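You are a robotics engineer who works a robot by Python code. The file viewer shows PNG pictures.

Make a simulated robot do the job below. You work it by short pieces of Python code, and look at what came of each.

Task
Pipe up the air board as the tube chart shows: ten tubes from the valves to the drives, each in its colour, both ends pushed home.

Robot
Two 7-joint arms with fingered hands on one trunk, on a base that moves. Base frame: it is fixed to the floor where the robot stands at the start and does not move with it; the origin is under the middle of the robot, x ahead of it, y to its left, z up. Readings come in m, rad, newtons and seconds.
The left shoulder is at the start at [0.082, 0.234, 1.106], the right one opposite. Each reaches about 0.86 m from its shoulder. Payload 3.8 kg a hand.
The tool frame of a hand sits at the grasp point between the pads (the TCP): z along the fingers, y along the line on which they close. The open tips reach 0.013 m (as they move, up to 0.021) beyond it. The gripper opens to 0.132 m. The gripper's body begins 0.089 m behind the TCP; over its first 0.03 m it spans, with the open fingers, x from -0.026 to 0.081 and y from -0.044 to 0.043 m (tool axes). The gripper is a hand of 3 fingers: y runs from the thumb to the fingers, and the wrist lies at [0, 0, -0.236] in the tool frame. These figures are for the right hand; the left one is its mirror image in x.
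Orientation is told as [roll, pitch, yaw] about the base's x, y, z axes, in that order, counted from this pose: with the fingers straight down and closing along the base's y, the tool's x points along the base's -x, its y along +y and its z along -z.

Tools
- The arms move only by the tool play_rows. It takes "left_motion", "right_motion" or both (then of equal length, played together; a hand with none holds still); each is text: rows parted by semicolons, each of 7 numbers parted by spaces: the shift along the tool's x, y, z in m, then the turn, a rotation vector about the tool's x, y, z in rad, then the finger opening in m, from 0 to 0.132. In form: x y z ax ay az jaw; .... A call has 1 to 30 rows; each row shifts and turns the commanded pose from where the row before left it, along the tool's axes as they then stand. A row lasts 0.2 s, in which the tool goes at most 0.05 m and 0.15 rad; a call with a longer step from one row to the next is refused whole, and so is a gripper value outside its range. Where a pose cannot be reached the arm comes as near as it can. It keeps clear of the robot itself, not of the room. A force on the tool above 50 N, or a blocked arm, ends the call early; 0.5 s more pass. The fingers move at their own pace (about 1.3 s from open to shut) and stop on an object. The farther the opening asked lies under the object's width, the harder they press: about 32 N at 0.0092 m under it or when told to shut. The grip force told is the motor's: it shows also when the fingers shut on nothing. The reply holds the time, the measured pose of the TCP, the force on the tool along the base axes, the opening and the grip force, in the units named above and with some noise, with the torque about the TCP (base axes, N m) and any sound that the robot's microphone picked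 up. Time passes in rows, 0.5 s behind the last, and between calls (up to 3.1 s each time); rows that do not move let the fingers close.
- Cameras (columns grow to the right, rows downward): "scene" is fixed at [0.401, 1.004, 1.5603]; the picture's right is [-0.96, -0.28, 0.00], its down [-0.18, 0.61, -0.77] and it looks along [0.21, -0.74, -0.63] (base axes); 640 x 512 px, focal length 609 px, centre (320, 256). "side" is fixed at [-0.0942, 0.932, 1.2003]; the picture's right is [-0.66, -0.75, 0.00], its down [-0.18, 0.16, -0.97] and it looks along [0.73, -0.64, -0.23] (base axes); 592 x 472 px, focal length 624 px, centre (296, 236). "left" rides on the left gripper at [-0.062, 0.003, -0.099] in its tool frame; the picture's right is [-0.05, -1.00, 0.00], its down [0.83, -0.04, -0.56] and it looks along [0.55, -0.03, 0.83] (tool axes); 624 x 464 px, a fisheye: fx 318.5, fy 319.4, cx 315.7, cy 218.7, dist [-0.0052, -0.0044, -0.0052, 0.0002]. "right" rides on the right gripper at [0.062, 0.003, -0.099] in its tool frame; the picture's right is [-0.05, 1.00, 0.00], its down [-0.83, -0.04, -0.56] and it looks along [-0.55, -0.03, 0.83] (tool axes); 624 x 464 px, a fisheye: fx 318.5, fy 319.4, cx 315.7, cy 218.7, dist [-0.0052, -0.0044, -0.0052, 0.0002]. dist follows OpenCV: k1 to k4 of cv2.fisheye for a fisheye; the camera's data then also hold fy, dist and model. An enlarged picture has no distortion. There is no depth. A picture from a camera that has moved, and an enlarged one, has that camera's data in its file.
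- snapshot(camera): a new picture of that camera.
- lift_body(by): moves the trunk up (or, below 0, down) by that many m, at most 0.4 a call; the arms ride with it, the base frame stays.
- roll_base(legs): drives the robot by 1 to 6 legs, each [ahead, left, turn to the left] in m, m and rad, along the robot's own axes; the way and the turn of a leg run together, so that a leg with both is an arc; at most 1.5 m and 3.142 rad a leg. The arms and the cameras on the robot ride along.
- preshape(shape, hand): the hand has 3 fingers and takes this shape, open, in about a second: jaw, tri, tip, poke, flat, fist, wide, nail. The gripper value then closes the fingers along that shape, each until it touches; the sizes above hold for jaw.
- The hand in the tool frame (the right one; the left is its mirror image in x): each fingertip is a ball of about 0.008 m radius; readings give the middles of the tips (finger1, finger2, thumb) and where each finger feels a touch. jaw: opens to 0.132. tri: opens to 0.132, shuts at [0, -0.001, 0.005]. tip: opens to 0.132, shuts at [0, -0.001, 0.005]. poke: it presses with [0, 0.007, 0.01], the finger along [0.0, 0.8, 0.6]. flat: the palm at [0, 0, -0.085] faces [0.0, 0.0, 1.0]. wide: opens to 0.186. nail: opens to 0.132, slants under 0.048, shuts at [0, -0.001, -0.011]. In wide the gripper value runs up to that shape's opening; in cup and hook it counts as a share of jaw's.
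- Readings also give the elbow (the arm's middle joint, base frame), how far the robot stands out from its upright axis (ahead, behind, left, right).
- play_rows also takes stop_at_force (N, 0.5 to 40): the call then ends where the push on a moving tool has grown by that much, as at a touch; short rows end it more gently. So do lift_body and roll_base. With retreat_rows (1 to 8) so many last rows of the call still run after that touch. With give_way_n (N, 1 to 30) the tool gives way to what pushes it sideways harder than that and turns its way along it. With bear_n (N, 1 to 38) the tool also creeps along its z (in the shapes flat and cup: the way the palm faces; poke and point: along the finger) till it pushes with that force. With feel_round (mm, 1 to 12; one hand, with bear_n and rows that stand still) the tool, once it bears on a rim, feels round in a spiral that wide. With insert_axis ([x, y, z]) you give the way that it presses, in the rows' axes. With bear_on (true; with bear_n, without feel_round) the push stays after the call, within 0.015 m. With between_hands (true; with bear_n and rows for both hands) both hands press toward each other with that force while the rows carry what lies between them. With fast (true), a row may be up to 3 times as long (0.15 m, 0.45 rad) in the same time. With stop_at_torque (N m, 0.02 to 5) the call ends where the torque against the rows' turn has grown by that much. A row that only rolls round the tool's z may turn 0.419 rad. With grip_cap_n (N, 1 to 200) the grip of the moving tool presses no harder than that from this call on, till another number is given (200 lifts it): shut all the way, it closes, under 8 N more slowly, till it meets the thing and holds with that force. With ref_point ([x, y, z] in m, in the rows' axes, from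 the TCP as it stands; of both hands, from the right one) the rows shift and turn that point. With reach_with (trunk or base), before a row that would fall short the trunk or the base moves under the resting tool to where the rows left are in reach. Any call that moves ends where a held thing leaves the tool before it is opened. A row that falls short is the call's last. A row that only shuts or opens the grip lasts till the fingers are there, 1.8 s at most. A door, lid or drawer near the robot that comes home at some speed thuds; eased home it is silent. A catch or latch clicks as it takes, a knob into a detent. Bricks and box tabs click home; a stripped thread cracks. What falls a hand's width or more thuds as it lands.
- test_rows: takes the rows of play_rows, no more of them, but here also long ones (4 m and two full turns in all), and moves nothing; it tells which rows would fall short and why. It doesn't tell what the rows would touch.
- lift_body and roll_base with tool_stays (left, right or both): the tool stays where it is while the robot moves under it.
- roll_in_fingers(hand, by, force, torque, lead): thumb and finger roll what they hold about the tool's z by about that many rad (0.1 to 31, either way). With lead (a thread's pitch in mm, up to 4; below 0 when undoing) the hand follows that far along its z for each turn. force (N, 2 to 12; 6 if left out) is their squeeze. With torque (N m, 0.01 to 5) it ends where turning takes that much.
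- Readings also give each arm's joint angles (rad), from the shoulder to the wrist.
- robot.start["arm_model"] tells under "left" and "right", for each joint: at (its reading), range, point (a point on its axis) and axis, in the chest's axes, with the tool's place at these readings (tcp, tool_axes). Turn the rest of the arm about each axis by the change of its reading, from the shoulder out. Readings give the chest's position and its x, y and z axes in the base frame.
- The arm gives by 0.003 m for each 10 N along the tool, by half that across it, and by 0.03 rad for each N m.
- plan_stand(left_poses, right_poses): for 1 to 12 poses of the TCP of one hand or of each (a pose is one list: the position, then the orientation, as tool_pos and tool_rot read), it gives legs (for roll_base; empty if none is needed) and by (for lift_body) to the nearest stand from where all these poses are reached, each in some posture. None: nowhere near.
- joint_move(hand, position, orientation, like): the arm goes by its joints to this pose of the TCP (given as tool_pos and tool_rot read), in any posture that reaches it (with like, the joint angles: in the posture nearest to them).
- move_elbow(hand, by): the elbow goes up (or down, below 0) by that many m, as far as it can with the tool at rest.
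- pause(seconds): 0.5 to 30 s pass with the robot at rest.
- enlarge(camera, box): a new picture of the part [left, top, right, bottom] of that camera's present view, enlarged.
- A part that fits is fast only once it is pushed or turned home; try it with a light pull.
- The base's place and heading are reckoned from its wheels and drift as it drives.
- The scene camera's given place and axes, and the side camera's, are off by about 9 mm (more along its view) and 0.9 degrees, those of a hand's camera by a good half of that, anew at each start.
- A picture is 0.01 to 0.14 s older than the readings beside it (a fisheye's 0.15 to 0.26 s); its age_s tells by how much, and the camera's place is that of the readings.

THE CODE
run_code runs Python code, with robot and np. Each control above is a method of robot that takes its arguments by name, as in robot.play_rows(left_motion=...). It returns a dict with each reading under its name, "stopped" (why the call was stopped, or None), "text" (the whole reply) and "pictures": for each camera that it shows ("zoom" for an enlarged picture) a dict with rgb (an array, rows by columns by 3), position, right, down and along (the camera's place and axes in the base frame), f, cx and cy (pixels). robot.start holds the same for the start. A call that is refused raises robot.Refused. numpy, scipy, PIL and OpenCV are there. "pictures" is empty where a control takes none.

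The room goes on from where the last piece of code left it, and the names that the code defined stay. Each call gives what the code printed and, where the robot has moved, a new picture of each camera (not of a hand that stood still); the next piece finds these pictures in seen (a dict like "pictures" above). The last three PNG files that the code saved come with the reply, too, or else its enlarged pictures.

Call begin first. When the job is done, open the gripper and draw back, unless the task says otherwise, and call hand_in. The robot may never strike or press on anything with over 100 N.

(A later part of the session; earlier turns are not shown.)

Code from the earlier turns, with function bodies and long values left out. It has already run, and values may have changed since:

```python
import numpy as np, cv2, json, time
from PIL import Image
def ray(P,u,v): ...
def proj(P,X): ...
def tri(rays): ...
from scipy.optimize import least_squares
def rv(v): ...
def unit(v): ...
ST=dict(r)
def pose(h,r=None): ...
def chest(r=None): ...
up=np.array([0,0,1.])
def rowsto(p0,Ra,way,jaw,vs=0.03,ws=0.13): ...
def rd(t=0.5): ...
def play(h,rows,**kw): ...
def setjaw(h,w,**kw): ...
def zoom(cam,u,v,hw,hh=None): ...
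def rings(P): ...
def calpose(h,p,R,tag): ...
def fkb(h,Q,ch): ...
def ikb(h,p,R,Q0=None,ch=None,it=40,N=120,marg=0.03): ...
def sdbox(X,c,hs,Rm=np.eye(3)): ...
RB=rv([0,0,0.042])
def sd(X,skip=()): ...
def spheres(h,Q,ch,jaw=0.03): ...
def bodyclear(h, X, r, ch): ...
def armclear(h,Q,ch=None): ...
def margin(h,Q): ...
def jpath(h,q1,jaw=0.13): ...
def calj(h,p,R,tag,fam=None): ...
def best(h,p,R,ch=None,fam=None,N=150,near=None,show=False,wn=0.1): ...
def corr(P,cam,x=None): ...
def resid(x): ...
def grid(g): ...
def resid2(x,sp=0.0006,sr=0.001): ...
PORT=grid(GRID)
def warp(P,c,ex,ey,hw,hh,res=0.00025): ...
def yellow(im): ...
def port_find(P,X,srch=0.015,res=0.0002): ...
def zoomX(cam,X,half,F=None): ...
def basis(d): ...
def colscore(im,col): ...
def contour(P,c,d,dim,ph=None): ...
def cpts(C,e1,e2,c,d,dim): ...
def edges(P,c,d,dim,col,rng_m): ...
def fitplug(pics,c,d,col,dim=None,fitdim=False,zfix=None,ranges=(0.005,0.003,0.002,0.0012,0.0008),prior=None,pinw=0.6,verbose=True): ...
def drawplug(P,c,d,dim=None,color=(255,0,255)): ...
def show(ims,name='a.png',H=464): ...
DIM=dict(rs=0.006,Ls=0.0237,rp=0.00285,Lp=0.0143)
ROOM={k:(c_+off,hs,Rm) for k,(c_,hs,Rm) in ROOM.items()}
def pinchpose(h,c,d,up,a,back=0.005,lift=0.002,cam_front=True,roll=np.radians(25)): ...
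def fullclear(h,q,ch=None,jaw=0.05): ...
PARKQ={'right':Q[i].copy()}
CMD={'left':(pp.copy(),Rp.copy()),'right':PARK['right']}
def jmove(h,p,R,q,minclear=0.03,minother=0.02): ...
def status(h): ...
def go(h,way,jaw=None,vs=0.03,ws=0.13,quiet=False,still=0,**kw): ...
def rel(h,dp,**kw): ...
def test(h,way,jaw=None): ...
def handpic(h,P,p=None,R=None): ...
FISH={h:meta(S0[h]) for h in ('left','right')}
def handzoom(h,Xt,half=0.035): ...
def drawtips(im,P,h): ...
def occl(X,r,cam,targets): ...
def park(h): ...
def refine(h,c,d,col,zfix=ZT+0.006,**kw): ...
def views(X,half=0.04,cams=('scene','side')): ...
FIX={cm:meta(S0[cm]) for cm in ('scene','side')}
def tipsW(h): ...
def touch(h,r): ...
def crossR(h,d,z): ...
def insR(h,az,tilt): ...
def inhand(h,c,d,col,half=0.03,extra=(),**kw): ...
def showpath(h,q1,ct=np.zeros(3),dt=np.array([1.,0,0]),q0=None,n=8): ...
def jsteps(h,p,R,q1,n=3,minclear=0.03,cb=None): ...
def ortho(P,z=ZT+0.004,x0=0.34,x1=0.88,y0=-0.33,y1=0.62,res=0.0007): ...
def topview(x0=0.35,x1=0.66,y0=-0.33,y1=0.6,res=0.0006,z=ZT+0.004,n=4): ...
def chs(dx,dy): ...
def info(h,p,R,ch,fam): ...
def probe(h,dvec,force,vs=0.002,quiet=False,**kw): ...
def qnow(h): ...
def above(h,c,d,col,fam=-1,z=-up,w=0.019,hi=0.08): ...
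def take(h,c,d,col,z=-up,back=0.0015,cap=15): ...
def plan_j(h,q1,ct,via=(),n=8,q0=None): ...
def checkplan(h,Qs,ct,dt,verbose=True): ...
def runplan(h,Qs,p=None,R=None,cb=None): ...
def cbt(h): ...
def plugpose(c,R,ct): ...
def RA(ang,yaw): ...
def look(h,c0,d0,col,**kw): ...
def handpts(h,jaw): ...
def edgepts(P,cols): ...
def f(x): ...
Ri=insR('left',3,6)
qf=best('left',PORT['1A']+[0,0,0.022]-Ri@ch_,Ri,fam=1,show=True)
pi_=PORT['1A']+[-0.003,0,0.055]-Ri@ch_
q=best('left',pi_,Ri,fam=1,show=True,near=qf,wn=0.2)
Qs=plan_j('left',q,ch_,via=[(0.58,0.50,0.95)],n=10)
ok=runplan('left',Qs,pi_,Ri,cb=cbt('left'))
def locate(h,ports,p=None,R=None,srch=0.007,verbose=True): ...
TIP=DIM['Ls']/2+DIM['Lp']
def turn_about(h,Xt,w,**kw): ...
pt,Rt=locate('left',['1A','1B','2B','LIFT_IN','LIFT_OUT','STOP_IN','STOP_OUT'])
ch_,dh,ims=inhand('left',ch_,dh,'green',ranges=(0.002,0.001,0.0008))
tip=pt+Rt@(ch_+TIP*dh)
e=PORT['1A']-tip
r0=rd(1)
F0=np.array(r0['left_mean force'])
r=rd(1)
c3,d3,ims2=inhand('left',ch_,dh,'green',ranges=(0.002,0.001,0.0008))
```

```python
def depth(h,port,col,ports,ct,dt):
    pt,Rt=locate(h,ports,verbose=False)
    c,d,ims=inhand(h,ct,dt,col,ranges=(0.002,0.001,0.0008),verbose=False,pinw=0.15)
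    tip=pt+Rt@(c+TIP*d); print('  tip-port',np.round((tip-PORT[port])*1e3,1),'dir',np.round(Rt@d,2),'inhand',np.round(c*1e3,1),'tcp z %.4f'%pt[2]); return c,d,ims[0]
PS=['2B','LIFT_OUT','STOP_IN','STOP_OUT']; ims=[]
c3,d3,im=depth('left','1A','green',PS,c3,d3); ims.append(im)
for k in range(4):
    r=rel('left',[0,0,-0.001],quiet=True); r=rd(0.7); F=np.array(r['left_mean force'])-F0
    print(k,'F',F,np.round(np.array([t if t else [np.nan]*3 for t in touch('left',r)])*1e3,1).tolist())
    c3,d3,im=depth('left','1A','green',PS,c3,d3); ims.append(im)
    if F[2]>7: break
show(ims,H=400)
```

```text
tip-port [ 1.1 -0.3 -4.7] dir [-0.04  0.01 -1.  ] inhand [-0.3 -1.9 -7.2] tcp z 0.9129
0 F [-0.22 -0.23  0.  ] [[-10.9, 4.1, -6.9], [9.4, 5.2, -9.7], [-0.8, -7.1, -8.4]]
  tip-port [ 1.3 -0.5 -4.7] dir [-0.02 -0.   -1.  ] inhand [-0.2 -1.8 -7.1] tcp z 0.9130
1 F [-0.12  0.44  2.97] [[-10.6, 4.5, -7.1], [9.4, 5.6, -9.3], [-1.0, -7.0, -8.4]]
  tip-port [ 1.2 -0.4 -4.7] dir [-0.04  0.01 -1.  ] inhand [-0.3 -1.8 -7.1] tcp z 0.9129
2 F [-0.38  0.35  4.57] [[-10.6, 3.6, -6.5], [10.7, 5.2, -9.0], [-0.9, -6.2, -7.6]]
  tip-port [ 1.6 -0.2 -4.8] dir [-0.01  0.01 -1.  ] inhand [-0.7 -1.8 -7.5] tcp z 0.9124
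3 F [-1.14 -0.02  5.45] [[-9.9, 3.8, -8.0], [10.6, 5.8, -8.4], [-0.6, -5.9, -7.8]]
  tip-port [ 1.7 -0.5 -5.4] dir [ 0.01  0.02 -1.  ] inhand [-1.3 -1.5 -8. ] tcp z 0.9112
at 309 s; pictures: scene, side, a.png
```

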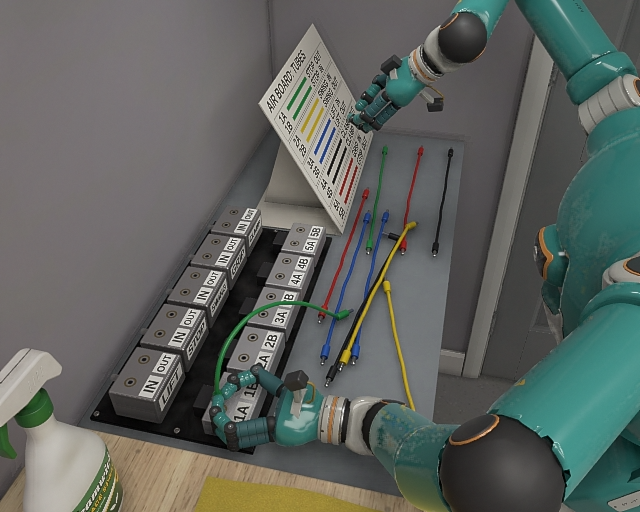

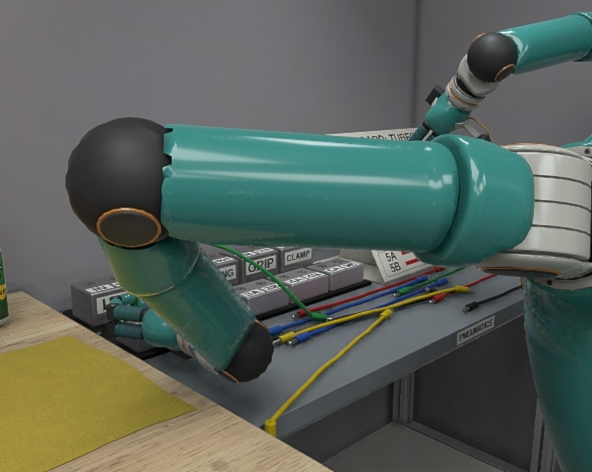

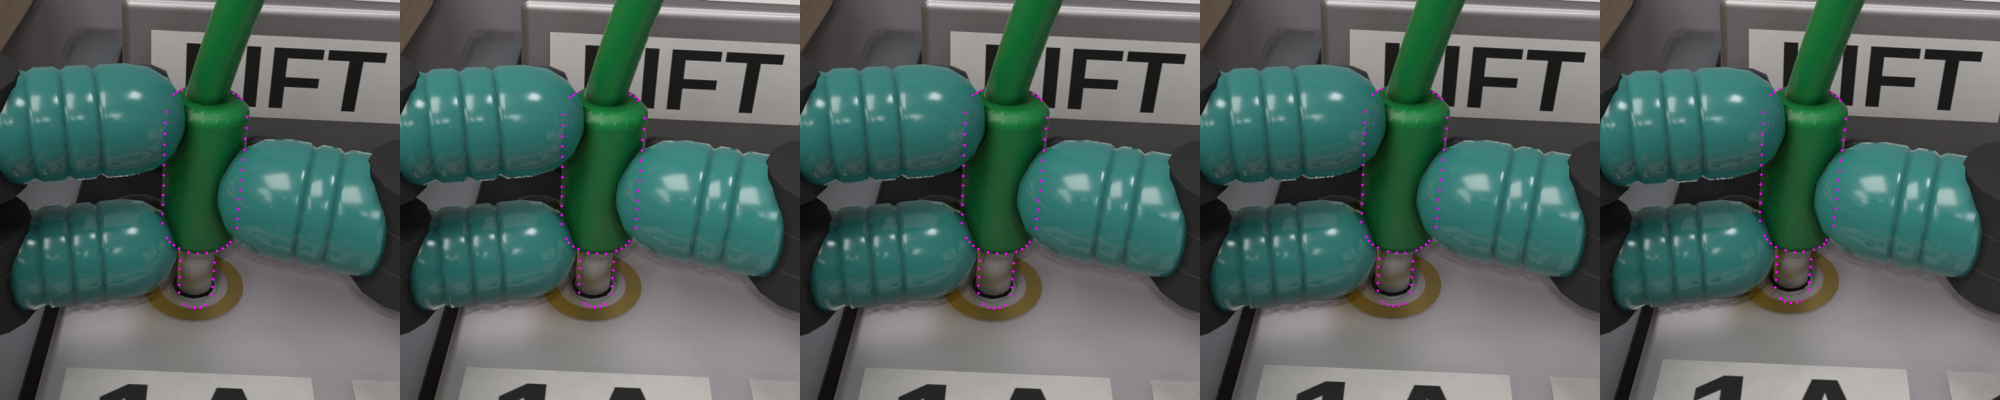

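```python
rel('left',[0,0,0.002],quiet=True); r=setjaw('left',0.014); r=rd(1); print(ST['left_fingertips'],touch('left',r),r['left_mean force'])
ims=[]; c3,d3,im=depth('left','1A','green',PS,c3,d3); ims.append(im)
rel('left',[0,0,0.012],vs=0.004,quiet=True,still=2); print(touch('left',ST))
c3,d3,im=depth('left','1A','green',PS,c3+[0.012,0,0],d3); ims.append(im)
show(ims+[P['rgb'] for P in views(PORT['1A']+[0,0,0.015],0.035)])
```

```text
[[-0.0122, 0.0145, -0.0105], [0.0125, 0.0149, -0.0106], [0.0006, -0.0155, -0.0119]] None [0.02, -0.4, 0.08]
  tip-port [ 0.6 -0.1 -7.3] dir [-0.01  0.07 -1.  ] inhand [ 0.2 -2.1 -8.8] tcp z 0.9108
[None, None, [0.0011, -0.0082, -0.011]]
  tip-port [ 0.8 -0.  -7.8] dir [-0.02  0.01 -1.  ] inhand [13.7 -2.2 -7.5] tcp z 0.9238
at 313 s; pictures: scene, left, side
```

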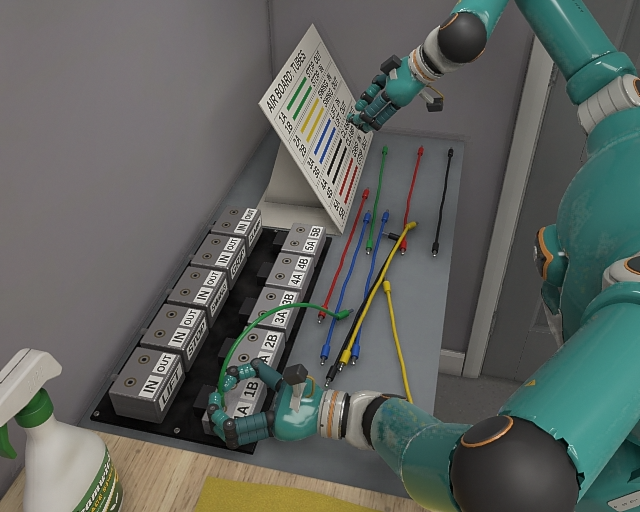

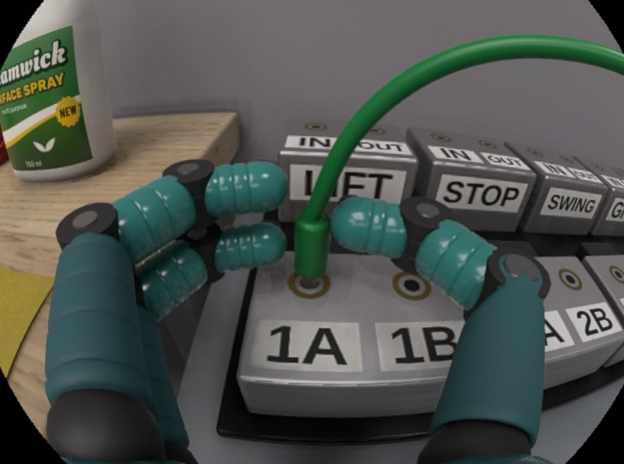

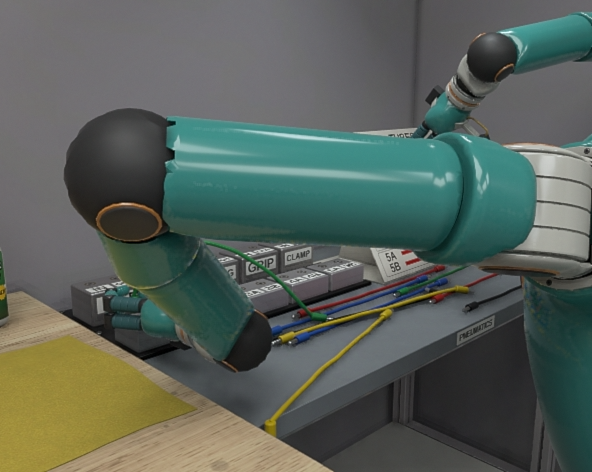

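```python
def pushR(h,az,tilt,roll):
    """level hand (camera on top) tilted down by tilt, rolled so that thumb and lower finger come level"""
    Ri=insR(h,az,tilt); return Ri@rv([0,0,np.radians(roll)*(-1 if h=='left' else 1)])
def pushpt(h,zt=-0.0115): return np.array([0.006 if h=='left' else -0.006,-0.001,zt])
Rp=pushR('left',0,25,30); print(Rp@np.array([0.012,0.01,0]),Rp@np.array([0,-0.01,0]))
for az in (3,-10,-20):
  for tl in (15,25,35):
    Rp=pushR('left',az,tl,30); pp_=PORT['1A']+[0,0,0.028]-Rp@pushpt('left')
    q=best('left',pp_,Rp,fam=1,near=qnow('left'),wn=0.05)
    if q is None: print(az,tl,'none'); continue
    X,r,nh=spheres('left',q[None],chest(),0.006); dd,ww=sd(X[0]); dd=dd-r
    print(az,tl,np.round(q,2),'m %.2f'%margin('left',q),'min',round(dd.min(),3),list(ROOM)[ww[dd.argmin()]],dd.argmin())
show([zoom('left',312,255,60)['rgb']]+[P['rgb'] for P in views(PORT['1A']+[0,0,0.015],0.035)],'c.png')
```

```text
[-0.0065  0.0027 -0.014 ] [ 0.0021 -0.0087  0.0045]
3 15 [ 2.3   1.6  -2.49  2.24  2.81  1.04  1.27] m 0.06 min -0.002 valves 11
3 25 [ 0.65  1.51 -0.36  2.22 -2.83  0.94  0.3 ] m 0.04 min -0.001 valves 11
3 35 [ 1.13  1.69 -0.84  2.19 -2.54  0.89  0.31] m 0.32 min 0.002 valves 11
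-10 15 [ 2.08  1.77 -2.23  2.16  2.53  0.67  1.3 ] m 0.33 min -0.001 valves 11
-10 25 [ 0.41  1.39 -0.03  2.13 -2.53  0.68 -0.21] m 0.33 min 0.001 valves 11
-10 35 [ 1.48  1.81 -1.3   2.13 -2.48  0.52  0.17] m 0.38 min 0.004 valves 11
-20 15 [ 1.89  1.82 -2.02  2.07  2.14  0.46  1.6 ] m 0.44 min -0.0 valves 11
-20 25 [ 2.23  1.83 -2.27  2.06  2.65  0.24  1.15] m 0.21 min 0.002 valves 11
-20 35 [ 2.14  1.83 -2.05  2.04 -2.28  0.25 -0.13] m 0.47 min 0.005 valves 11
at 315 s; pictures: c.png
```

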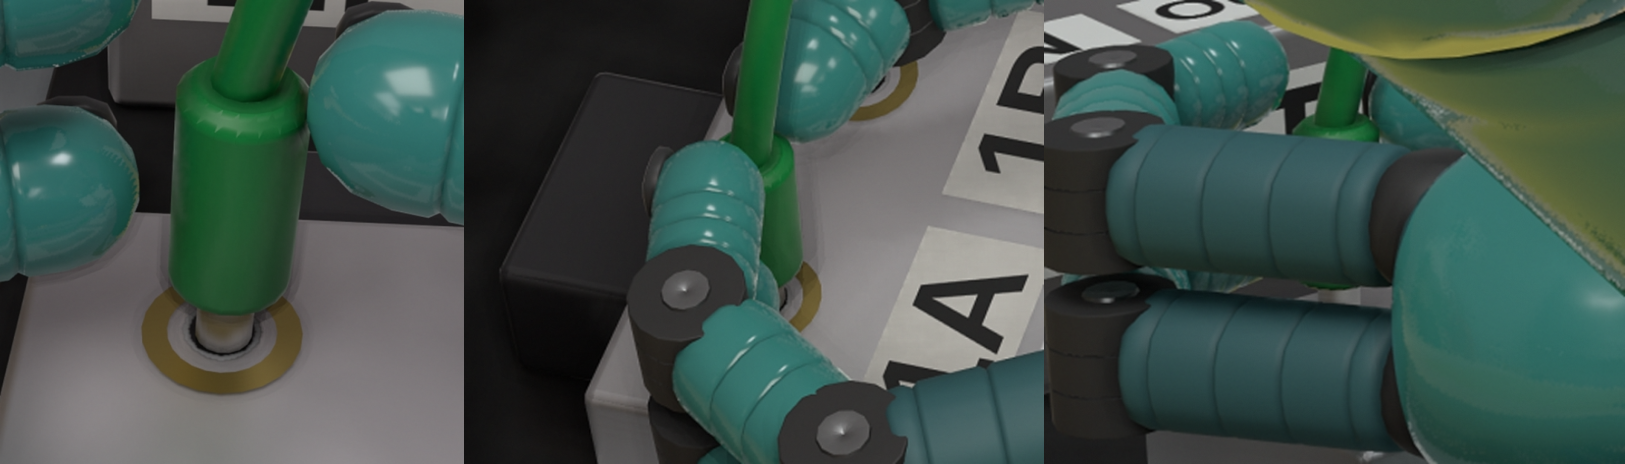

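```python
def pushR(h,az,tilt,roll):
    Ri=insR(h,az,tilt); return Ri@rv([0,0,np.radians(roll)*(1 if h=='left' else -1)])
def tch(h): return np.round(np.array([t if t else [np.nan]*3 for t in ST.get(h+'_touch') or [None]*3])*1e3,1).tolist()
def upd(r):
    for hh in ('left','right'):
        if hh+'_tool_pos' in r: ST[hh+'_touch']=None
    for k,v in r.items():
        if k!='pictures': ST[k]=v
    return r
Rc=CMD['left'][1]
rel('left',np.array([0,0,0.003])+Rc@np.array([0,-0.001,0.003]),quiet=True)
r=rd(1); F0=np.array(r['left_mean force'])
setjaw('left',0.0,grip_cap_n=10); r=rd(0.7); print(ST['left_grip_width'],np.array(r['left_mean force'])-F0,tch('left'),ST['left_fingertips'])
ims=[zoom('left',312,245,70)['rgb']]
for k in range(8):
    r=rel('left',[0,0,-0.0015],quiet=True); r=rd(0.6); F=np.array(r['left_mean force'])-F0
    print(k,'z',pose('left')[0][2],'F',F,tch('left'),ST['left_grip_width'])
    if k%2: ims.append(zoom('left',312,245,70)['rgb'])
    if F[2]>12: break
show(ims,'c.png',H=400)
```

```text
0.0037 [-0.17 -0.09 -0.23] [[nan, nan, nan], [12.1, 5.0, -10.6], [5.5, -9.0, -12.4]] [[-0.0117, 0.0044, -0.0117], [0.0117, 0.0112, -0.0109], [0.0008, -0.0132, -0.0119]]
0 z 0.9251 F [0.28 0.06 2.98] [[nan, nan, nan], [11.5, 4.7, -10.6], [3.8, -6.6, -11.5]] 0.0028
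left at [0.6676 0.551  0.9251] cmd-meas [ 0.6  0.6 -3.5] 0.3deg F [-0.4, 0.6, 4.3] w 0.0028 g 9.7 q [ 1.81  1.56 -2.08  2.2   2.52  1.28  0.78]
1 z 0.925 F [-0.54  0.33  3.99] [[nan, nan, nan], [12.4, 4.1, -11.0], [3.9, -7.3, -11.6]] 0.0028
left at [0.6679 0.5523 0.9234] cmd-meas [ 0.3 -0.7 -3.3] 0.2deg F [-0.4, 1.2, 3.8] w 0.0028 g 10.0 q [ 1.81  1.56 -2.08  2.2   2.52  1.28  0.78]
2 z 0.9234 F [-0.18  0.32  4.05] [[nan, nan, nan], [12.3, 5.0, -10.6], [4.0, -6.7, -11.7]] 0.0028
left at [0.6682 0.5521 0.9231] cmd-meas [ 0.  -0.5 -4.5] 0.3deg F [-0.5, 1.7, 6.9] w 0.0028 g 10.1 q [ 1.81  1.56 -2.08  2.2   2.52  1.28  0.79]
3 z 0.923 F [-0.38  0.92  6.8 ] [[nan, nan, nan], [12.9, 5.3, -10.7], [3.2, -7.1, -12.2]] 0.0028
left at [0.6685 0.5498 0.9225] cmd-meas [-0.3  1.8 -5.4] 0.4deg F [-1.0, 1.7, 9.2] w 0.0028 g 9.8 q [ 1.8   1.56 -2.08  2.2   2.52  1.28  0.79]
4 z 0.9225 F [-1.    1.71  8.61] [[nan, nan, nan], [12.3, 5.9, -10.7], [4.1, -6.9, -12.0]] 0.0028
left at [0.6688 0.5518 0.9231] cmd-meas [-0.6 -0.2 -7.5] 0.4deg F [-1.4, 2.1, 9.6] w 0.0028 g 9.7 q [ 1.8   1.56 -2.08  2.19  2.51  1.28  0.79]
5 z 0.923 F [-0.35  1.87 10.45] [[nan, nan, nan], [12.5, 5.4, -11.1], [2.6, -7.2, -11.9]] 0.0028
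left at [0.6683 0.5507 0.9206] cmd-meas [-0.1  0.9 -6.5] 0.5deg F [-0.7, 1.9, 11.0] w 0.0028 g 10.7 q [ 1.8   1.56 -2.08  2.19  2.51  1.29  0.79]
6 z 0.9205 F [ 0.11  1.55 10.47] [[nan, nan, nan], [12.4, 5.9, -11.2], [3.7, -7.0, -12.5]] 0.0027
left at [0.6696 0.5526 0.92  ] cmd-meas [-1.4 -1.  -7.4] 0.6deg F [-1.1, 1.3, 12.2] w 0.0027 g 10.0 q [ 1.79  1.55 -2.08  2.19  2.51  1.29  0.8 ]
7 z 0.9199 F [-0.57  1.68 11.89] [[nan, nan, nan], [12.0, 6.4, -10.5], [3.1, -7.1, -11.5]] 0.0027
at 327 s; pictures: scene, left, side, c.png
```

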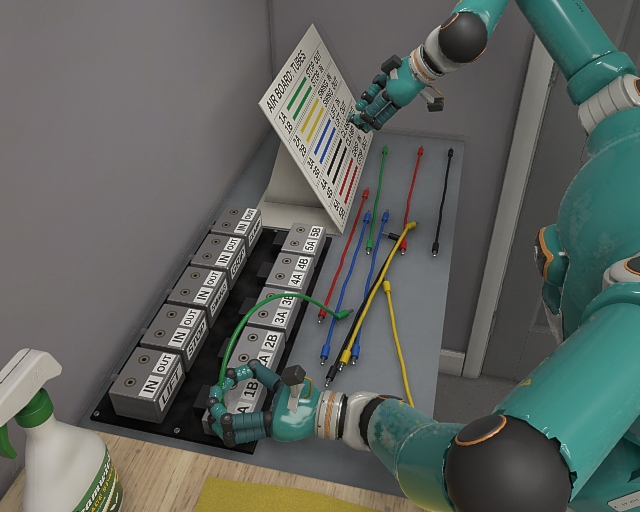

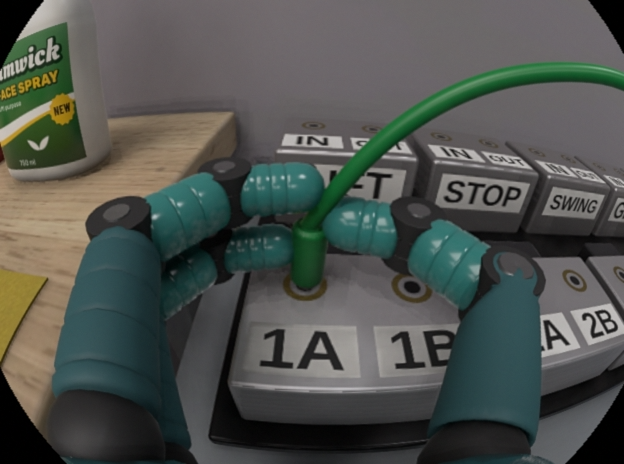

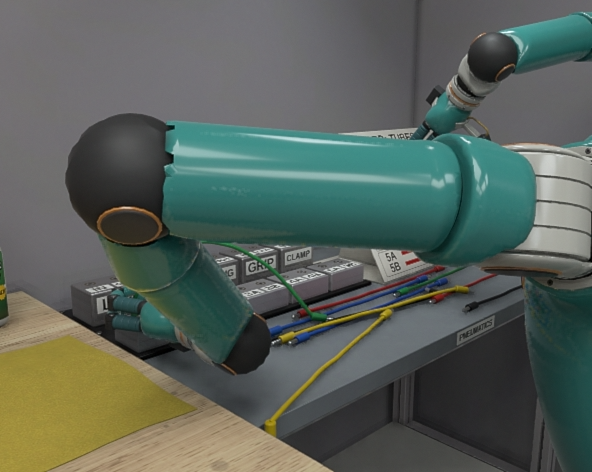

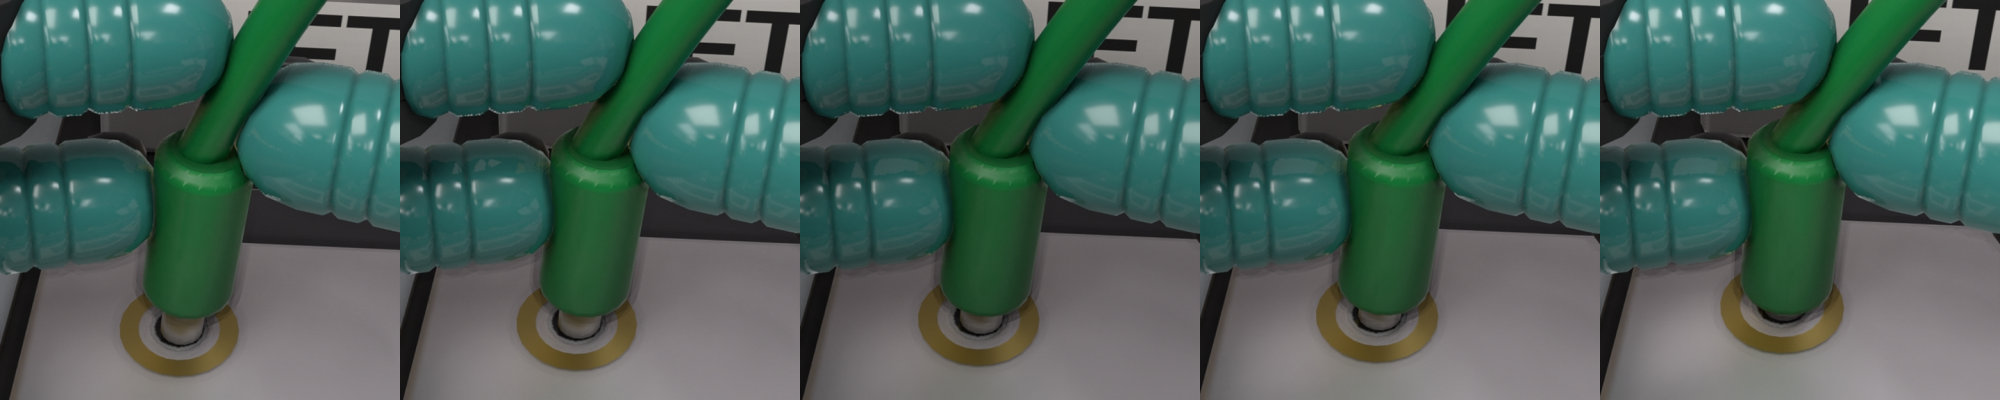

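```python
setjaw('left',0.0,grip_cap_n=16); ims=[]
for k in range(8):
    r=play('left',rowsto(*CMD['left'],[(CMD['left'][0]+[0,0,-0.0015],CMD['left'][1])],0.0)); CMD['left']=(CMD['left'][0]+[0,0,-0.0015],CMD['left'][1])
    r=rd(0.6); F=np.array(r['left_mean force'])-F0
    print(k,'z',pose('left')[0][2],'F',F,tch('left'),ST['left_grip_width'],[l for l in r['text'].split('\n') if 'heard' in l])
    ims.append(zoom('left',312,245,70)['rgb'][:,100:524])
    if F[2]>21: break
show(ims,'c.png',H=400)
```

```text
0 z 0.9185 F [-0.26  2.37 13.86] [[nan, nan, nan], [11.6, 6.7, -10.5], [3.1, -6.8, -11.6]] 0.0026 []
['heard: snap']
1 z 0.9159 F [-0.09  1.66  9.52] [[nan, nan, nan], [12.0, 6.9, -11.2], [2.7, -6.9, -12.2]] 0.0024 []
2 z 0.9157 F [ 0.23  2.03 12.11] [[nan, nan, nan], [11.9, 6.1, -11.2], [3.1, -6.7, -11.6]] 0.0024 []
3 z 0.9155 F [-0.03  1.88 13.55] [[nan, nan, nan], [11.8, 6.6, -10.3], [3.0, -7.2, -11.9]] 0.0024 []
4 z 0.9153 F [-0.23  2.31 15.2 ] [[nan, nan, nan], [12.5, 5.7, -11.6], [2.2, -5.8, -12.2]] 0.0027 []
5 z 0.9151 F [-0.09  2.05 17.04] [[nan, nan, nan], [12.3, 5.9, -10.9], [2.1, -6.6, -12.7]] 0.0027 []
6 z 0.9134 F [-0.63  1.52 20.1 ] [[nan, nan, nan], [12.5, 5.7, -10.8], [2.0, -5.6, -12.1]] 0.0027 []
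7 z 0.9129 F [-0.83  1.48 21.13] [[nan, nan, nan], [11.2, 5.9, -10.5], [1.2, -5.7, -11.9]] 0.0026 []
at 336 s; pictures: scene, left, side
```

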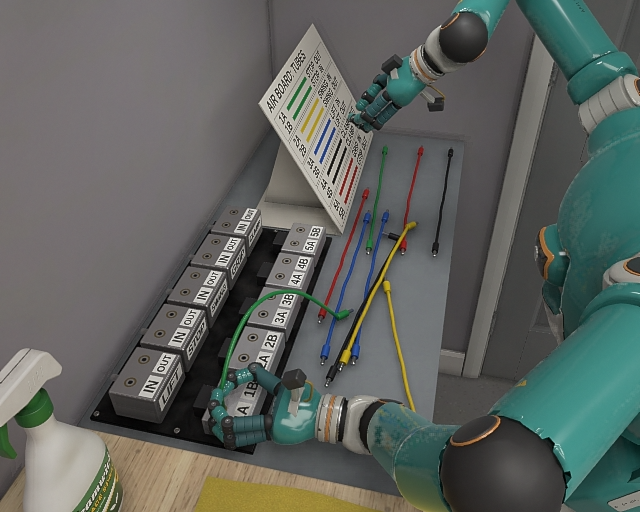

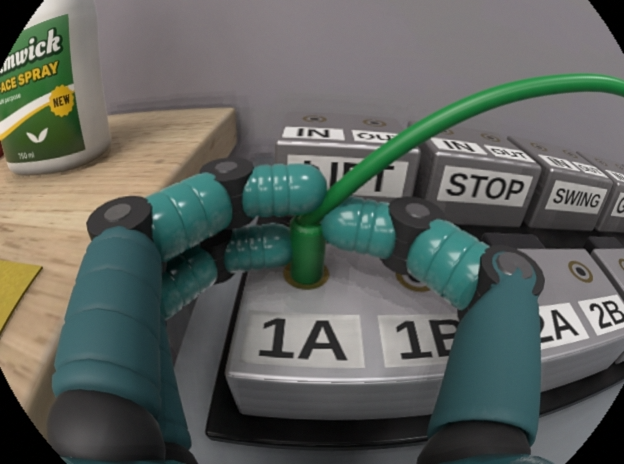

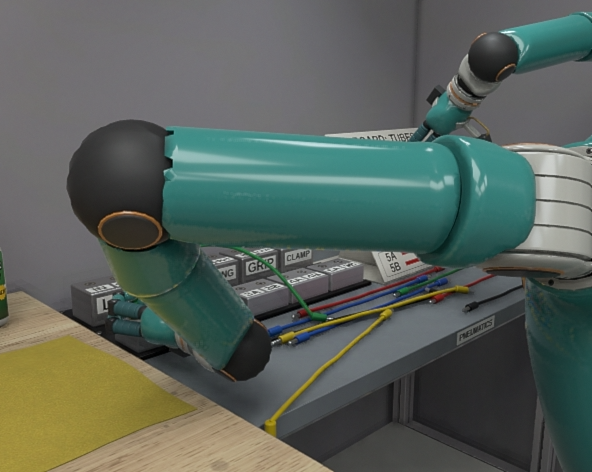

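```python
NPIC=[0]
def show(ims,name=None,H=464):
    NPIC[0]+=1
    Image.fromarray(np.hstack([cv2.resize(i,(int(i.shape[1]*H/i.shape[0]),H),interpolation=cv2.INTER_AREA) for i in ims])).save(f'v{NPIC[0]:04d}.png'); time.sleep(0.05)
dz=pose('left')[0][2]-CMD['left'][0][2]; print(dz)
rel('left',[0,0,dz+0.001],vs=0.005); setjaw('left',0.018,grip_cap_n=200)
Rc=CMD['left'][1]; rel('left',-0.03*Rc[:,2]+[0,0,0.004],vs=0.008,still=2)
im1=zoom('left',312,215,60)['rgb']
rel('left',[-0.03,0,0.09],vs=0.02,quiet=True)
print(jpath('left',PARKQ['left'],0.02))
show([im1]+[P['rgb'] for P in views(PORT['1A']+[0,0,0.015],0.035)])
```

```text
0.012328536963505332
left at [0.6675 0.5524 0.9167] cmd-meas [ 0.7 -0.8 -2.8] 0.1deg F [2.0, 1.9, -0.3] w 0.0016 g 14.0 q [ 1.78  1.55 -2.07  2.19  2.51  1.28  0.79]
left at [0.6365 0.5491 0.9194] cmd-meas [ 1.8  0.9 -1. ] 0.2deg F [-0.4, -0.6, -0.3] w 0.0184 g 0.0 q [ 1.76  1.6  -2.1   2.29  2.47  1.34  0.77]
(np.float64(0.088), 'wood', 0, 'other arm', np.float64(0.314))
at 341 s; pictures: scene, left, side, v0001.png
```

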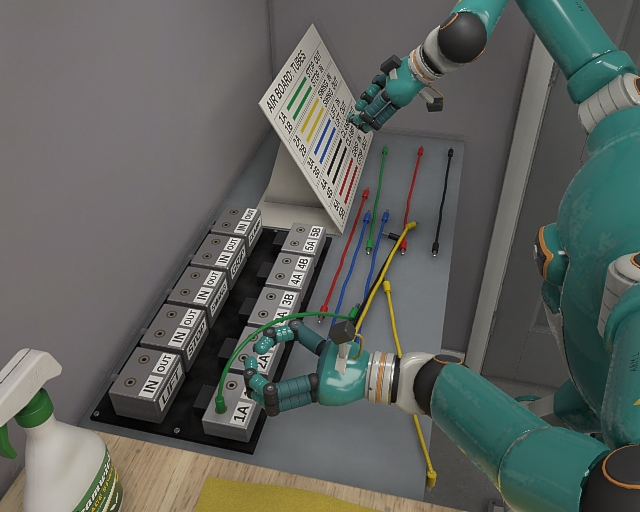

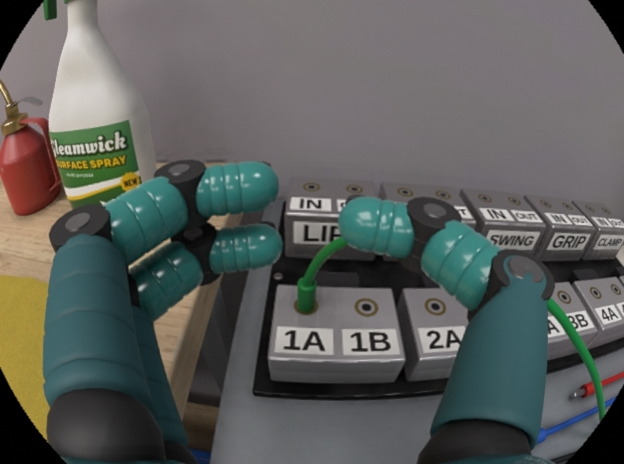

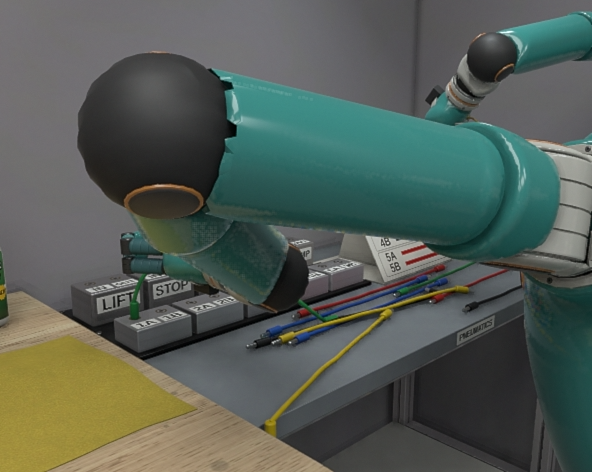

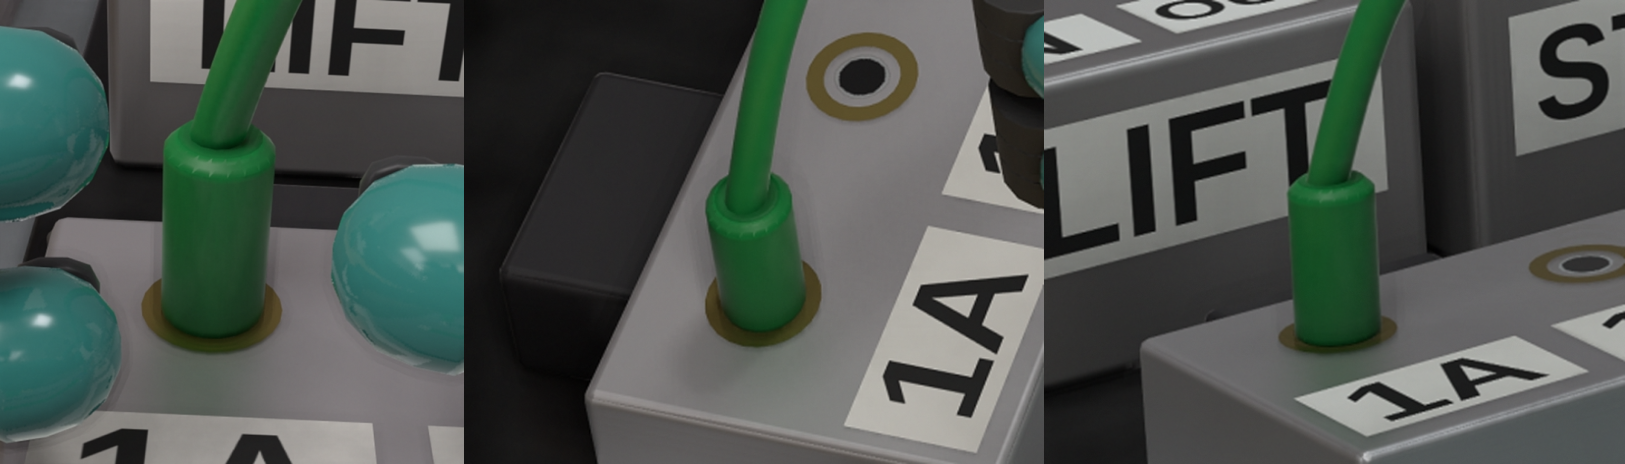

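```python
park('left'); rd(1)
A1=zoomX('scene',np.array([0.6,0.43,0.92]),0.15,FIX['scene']); A2=zoomX('side',np.array([0.6,0.43,0.92]),0.16,FIX['side'])
show([A1['rgb'],A2['rgb']],H=512)
```

```text
jmove 0.088 wood 0.314 stopped None [2.349, 1.672, -0.937, 1.539, 1.597, -1.613, -1.203] err [-0.6 -0.7 -0.4]
at 346 s; pictures: scene, left, side, v0002.png
```

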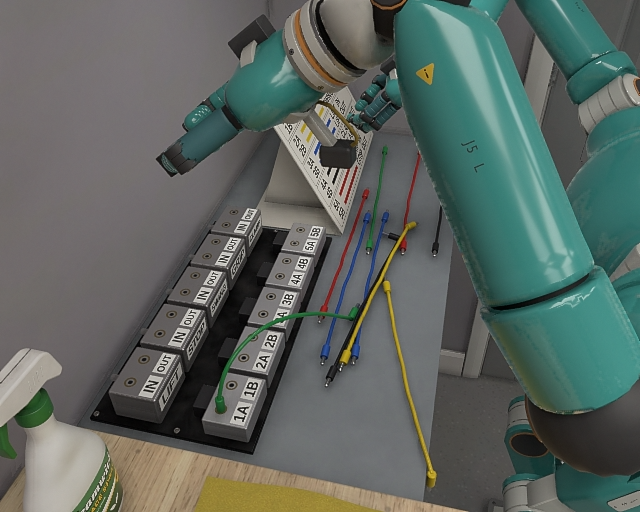

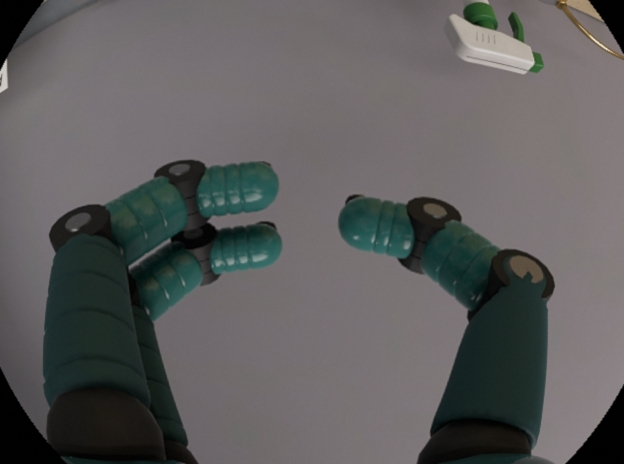

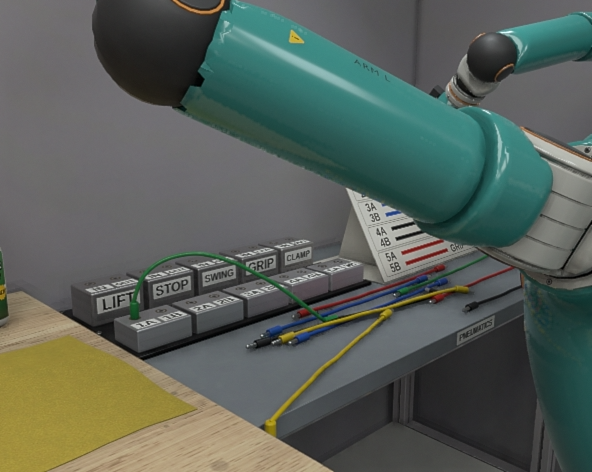

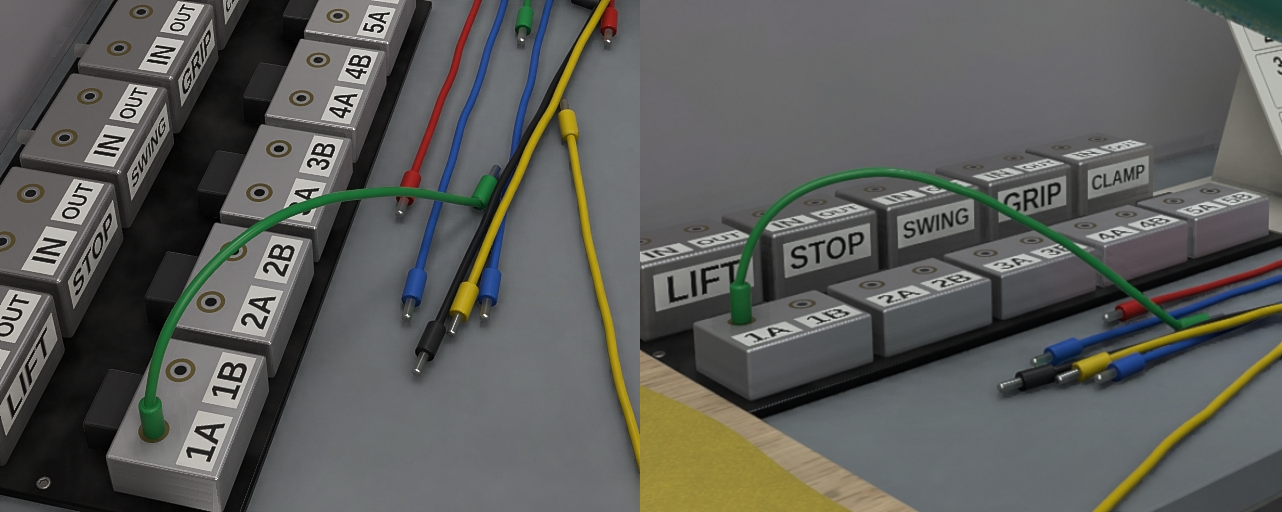

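```python
from scipy.optimize import minimize
from scipy import ndimage as ndi
LT=0.343; NS=22; LS=LT/NS
def rod(A,tA,fix=(),Lg=0.11,mplug=0.0,X0=None,floor=None):
    """tube from A (clamped along tA, or free if None); fix: list of (node, point, tangent or None)"""
    N=NS; l=LS; k=Lg**3
    def unpack(v):
        U=v.reshape(N,3); n=np.linalg.norm(U,axis=1,keepdims=True); Tn=U/n; return U,n,Tn,np.vstack([A,A+l*np.cumsum(Tn,0)])
    def E(v):
        U,n,Tn,X=unpack(v); gT=np.zeros_like(Tn); gX=np.zeros_like(X)
        dT=Tn[1:]-Tn[:-1]; e=0.5*k/l*(dT**2).sum(); gT[1:]+=k/l*dT; gT[:-1]-=k/l*dT
        if tA is not None: d0=Tn[0]-tA; e+=0.5*k/l*(d0@d0); gT[0]+=k/l*d0
        w=np.full(N+1,l); w[0]=w[-1]=l/2; w[-1]+=mplug; e+=w@X[:,2]; gX[:,2]+=w
        for i,P,t in fix:
            dv=X[i]-P; e+=100*(dv@dv); gX[i]+=200*dv
            if t is not None:
                for j in (i-1,i):
                    if j<N: dv=Tn[j]-t; e+=1.0*(dv@dv); gT[j]+=2.0*dv
        if floor is not None: pz=np.minimum(X[:,2]-floor,0); e+=50*(pz@pz); gX[:,2]+=100*pz
        gT+=l*np.cumsum(gX[::-1],0)[::-1][1:]
        g=(gT-Tn*(gT*Tn).sum(1,keepdims=True))/n+0.02*(n-1)*Tn; e+=0.01*((n-1)**2).sum()
        return e,g.ravel()
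    if X0 is None:
        Bp=fix[-1][1]; s=np.linspace(0,1,N+1)[:,None]; X0=A+(Bp-A)*s+np.array([0,0,0.12])*np.sin(np.pi*s)
    v0=np.diff(X0,axis=0); v0/=np.linalg.norm(v0,axis=1,keepdims=True)
    r=minimize(E,v0.ravel(),jac=True,method='L-BFGS-B',options=dict(maxiter=3000,ftol=1e-13,gtol=1e-8))
    return unpack(r.x)[3]
def ridge(P,col):
    m=(colscore(cv2.GaussianBlur(P['rgb'],(0,0),0.8),col)>0.45)
    m=ndi.binary_closing(m,iterations=1); din=ndi.distance_transform_edt(m); dout=ndi.distance_transform_edt(~m)
    return ndi.gaussian_filter(din-dout,1.0)
def fittube(pics,X0,col,A=None,Bp=None,lam=1.0):
    S_=[ridge(P,col) for P in pics]; K0=X0[2:]-2*X0[1:-1]+X0[:-2]
    def f(v,sc):
        X=v.reshape(-1,3); Xm=np.vstack([X[1:-1],(X[1:]+X[:-1])/2]); o=[]
        for P,S in zip(pics,S_):
            uv=proj(P,Xm); mm=np.linalg.norm(Xm-P['position'],axis=1)/P['f']*1e3
            val=ndi.map_coordinates(S,[uv[:,1]-0.5,uv[:,0]-0.5],order=1,mode='nearest')*mm
            e=np.maximum(3.0-val,0); H,W=S.shape; e=e*((uv[:,0]>0)&(uv[:,0]<W)&(uv[:,1]>0)&(uv[:,1]<H))
            o.append(sc*np.sqrt(np.log1p((e/sc)**2)))
        o.append((np.linalg.norm(np.diff(X,axis=0),axis=1)-LS)*2e3)
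        o.append(((X[2:]-2*X[1:-1]+X[:-2])-K0).ravel()*1e3*lam); o.append((X-X0).ravel()*10)
        if A is not None: o.append((X[0]-A)*1e3)
        if Bp is not None: o.append((X[-1]-Bp)*1e3)
        return np.concatenate(o)
    v=X0.ravel()
    for sc in (15,5,2): v=least_squares(f,v,args=(sc,),x_scale=0.001,diff_step=1e-4,max_nfev=25).x
    return v.reshape(-1,3)
def drawtube(P,X,color=(255,0,255),im=None):
    im=P['rgb'].copy() if im is None else im
    for i,(u,v) in enumerate(proj(P,X)):
        if abs(u)<5000 and abs(v)<5000: cv2.circle(im,(int(u),int(v)),3 if i%5==0 else 2,color,-1)
    return im
def top(k): return PORT[k]+[0,0,DIM['Ls']]
Bp=tri([ray(A1,482,204),ray(A2,(1178-640)*592/642,326*472/512)])[0]; print(Bp)
t0=time.time(); X0=rod(top('1A'),up,[(NS,Bp,None)]); X=fittube([A1,A2],X0,'green',top('1A'),Bp); print(time.time()-t0)
print(np.c_[X,np.r_[0,np.linalg.norm(np.diff(X,axis=0),axis=1)]])
for Lg in (0.09,0.11,0.14,0.18): print(Lg,np.abs(rod(top('1A'),up,[(NS,Bp,None)],Lg=Lg)-X).max())
show([drawtube(P,X,im=drawtube(P,X0,(0,255,255))) for P in (A1,A2)],H=512)
```

```text
[0.5314 0.3077 0.8623]
1.5639986991882324
[[0.656  0.5507 0.9154 0.    ]
 [0.6548 0.5471 0.9305 0.0156]
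 [0.6524 0.5407 0.9446 0.0156]
 [0.6488 0.5316 0.9567 0.0156]
 [0.644  0.5202 0.966  0.0155]
 [0.6382 0.5072 0.9723 0.0156]
 [0.6318 0.4934 0.9759 0.0156]
 [0.6252 0.4793 0.9769 0.0156]
 [0.6186 0.4653 0.9755 0.0156]
 [0.612  0.4516 0.9719 0.0156]
 [0.6056 0.4384 0.9668 0.0156]
 [0.5995 0.4255 0.9605 0.0156]
 [0.5936 0.4131 0.9534 0.0155]
 [0.5878 0.401  0.9455 0.0155]
 [0.5822 0.3892 0.9372 0.0155]
 [0.5766 0.3776 0.9287 0.0155]
 [0.571  0.3664 0.9197 0.0154]
 [0.5652 0.3557 0.9103 0.0154]
 [0.5591 0.3454 0.9005 0.0154]
 [0.5527 0.3355 0.8906 0.0154]
 [0.5459 0.3259 0.8808 0.0154]
 [0.5387 0.3163 0.8711 0.0154]
 [0.5312 0.3069 0.8615 0.0154]]
0.09 0.08157557132098014
0.11 0.006387495839304536
0.14 0.007656928562357668
0.18 0.007996113958236295
at 346 s; pictures: v0003.png
```

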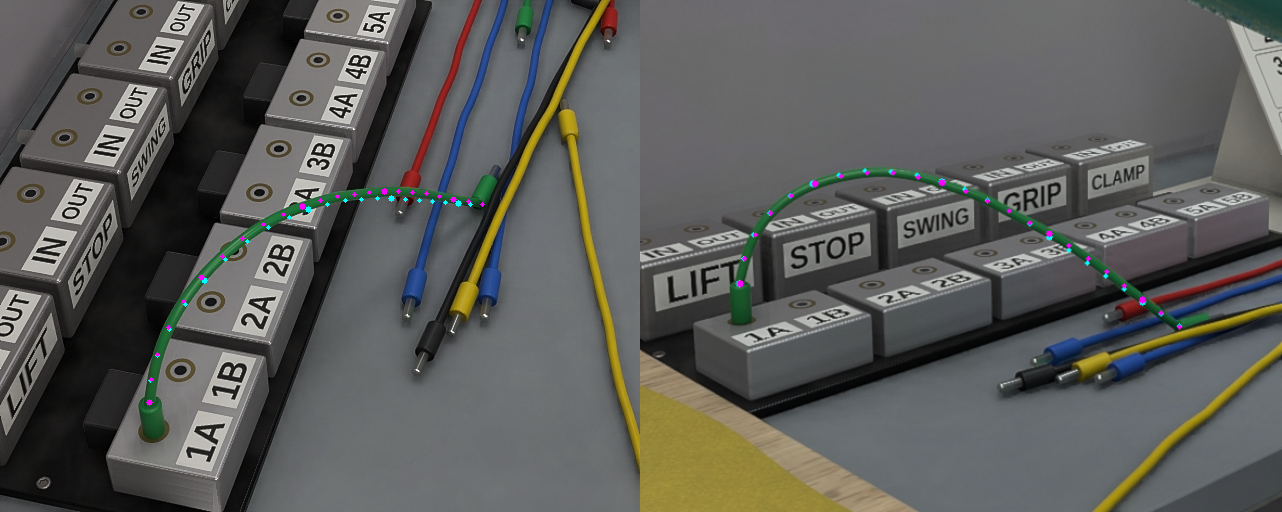

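```python
def tubeR(h,t,roll=0.0):
    """hand across a tube with tangent t (toward the swivel end); camera on the side of the stiff end"""
    R=crossR(h,t,-up); return rv(unit(t)*np.radians(roll))@R
def tang(X,i): return unit(X[min(i+1,len(X)-1)]-X[i-1])
def hd(psi,sig): psi,sig=np.radians([psi,sig]); return np.array([np.cos(psi)*np.cos(sig),np.sin(psi)*np.cos(sig),-np.sin(sig)])
GT=np.array([0,-0.001,-0.0113])
def moments(X,i):
    Tn=np.diff(X,axis=0)/LS; return np.cross(Tn[i-2],Tn[i-1])/LS, np.cross(Tn[i],Tn[i+1])/LS
upd(robot.preshape(shape='nail',hand='right')); setjaw('right',0.03)
i=19; t=tang(X,i); print(t)
for roll in (0,15,-15):
    R=tubeR('right',t,roll); print(roll,R[:,2]); q=best('right',X[i]-R@GT,R,fam=-1,show=True)
    if q is not None: print(fullclear('right',q,jaw=0.03))
for psi,sig,roll in [(-90,30,-20),(-70,30,-25),(-50,25,-25),(-70,40,-25),(-40,10,-20)]:
    t2=hd(psi,sig); E_=PORT['STOP_OUT']+[0,0,0.043]; G=E_-0.047*hd(psi,sig+6); R=tubeR('right',t2,roll)
    Xt=rod(top('1A'),up,[(i,G,t2)],mplug=0.1); m1,m2=moments(Xt,i)
    q=best('right',G-R@GT,R,fam=-1)
    print(psi,sig,roll,'z',R[:,2],'k_tool',np.round(R.T@m1,1),np.round(R.T@m2,1),'end',Xt[-1]-E_,'top',Xt[:,2].max(),None if q is None else (np.round(q,2),fullclear('right',q,jaw=0.005)))
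```

```text
[-0.4306 -0.6351 -0.6413]
0 [ 0.3599  0.5308 -0.7673]
right [ 1.55  0.49 -0.96  1.93  0.85 -1.34  2.21] marg 0.58 clear 0.057 elbow [ 0.46 -0.07  0.97]
[0.0188]
15 [ 0.5619  0.3674 -0.7412]
right [ 1.7   0.45 -1.16  1.97  0.66 -1.5   2.49] marg 0.51 clear 0.095 elbow [ 0.48 -0.04  1.01]
[0.024]
-15 [ 0.1334  0.6579 -0.7412]
right [ 2.05  0.74 -1.59  1.83  1.45 -0.57  2.14] marg 0.68 clear 0.142 elbow [ 0.48 -0.1   1.14]
[0.012]
-90 30 -20 z [-0.342   0.4698 -0.8138] k_tool [0.  0.9 2.6] [ 0.   2.1 -0.8] end [ 0.0009 -0.0024  0.002 ] top 1.0289547978442442 None
-70 30 -25 z [-0.5521  0.2813 -0.7849] k_tool [ 0.  -3.9  0.1] [-0.   2.1 -1. ] end [ 0.0018 -0.0024  0.0023] top 1.0395366135194422 None
-50 25 -25 z [-0.5699  0.0218 -0.8214] k_tool [ 0.  -8.9  2.5] [-0.   2.2 -1. ] end [ 0.0022 -0.0022  0.0027] top 1.0455329061077818 None
-70 40 -25 z [-0.5964  0.4029 -0.6943] k_tool [ 0.  -0.1  0.7] [-0.   1.8 -0.8] end [ 0.0018 -0.003   0.002 ] top 1.0467104627973831 None
-40 10 -20 z [-0.3448 -0.1571 -0.9254] k_tool [ -0.  -12.8   8.4] [ 0.   2.5 -0.9] end [ 0.0017 -0.0019  0.0029] top 1.037986322319628 None
at 349 s; pictures: scene, right, side
```

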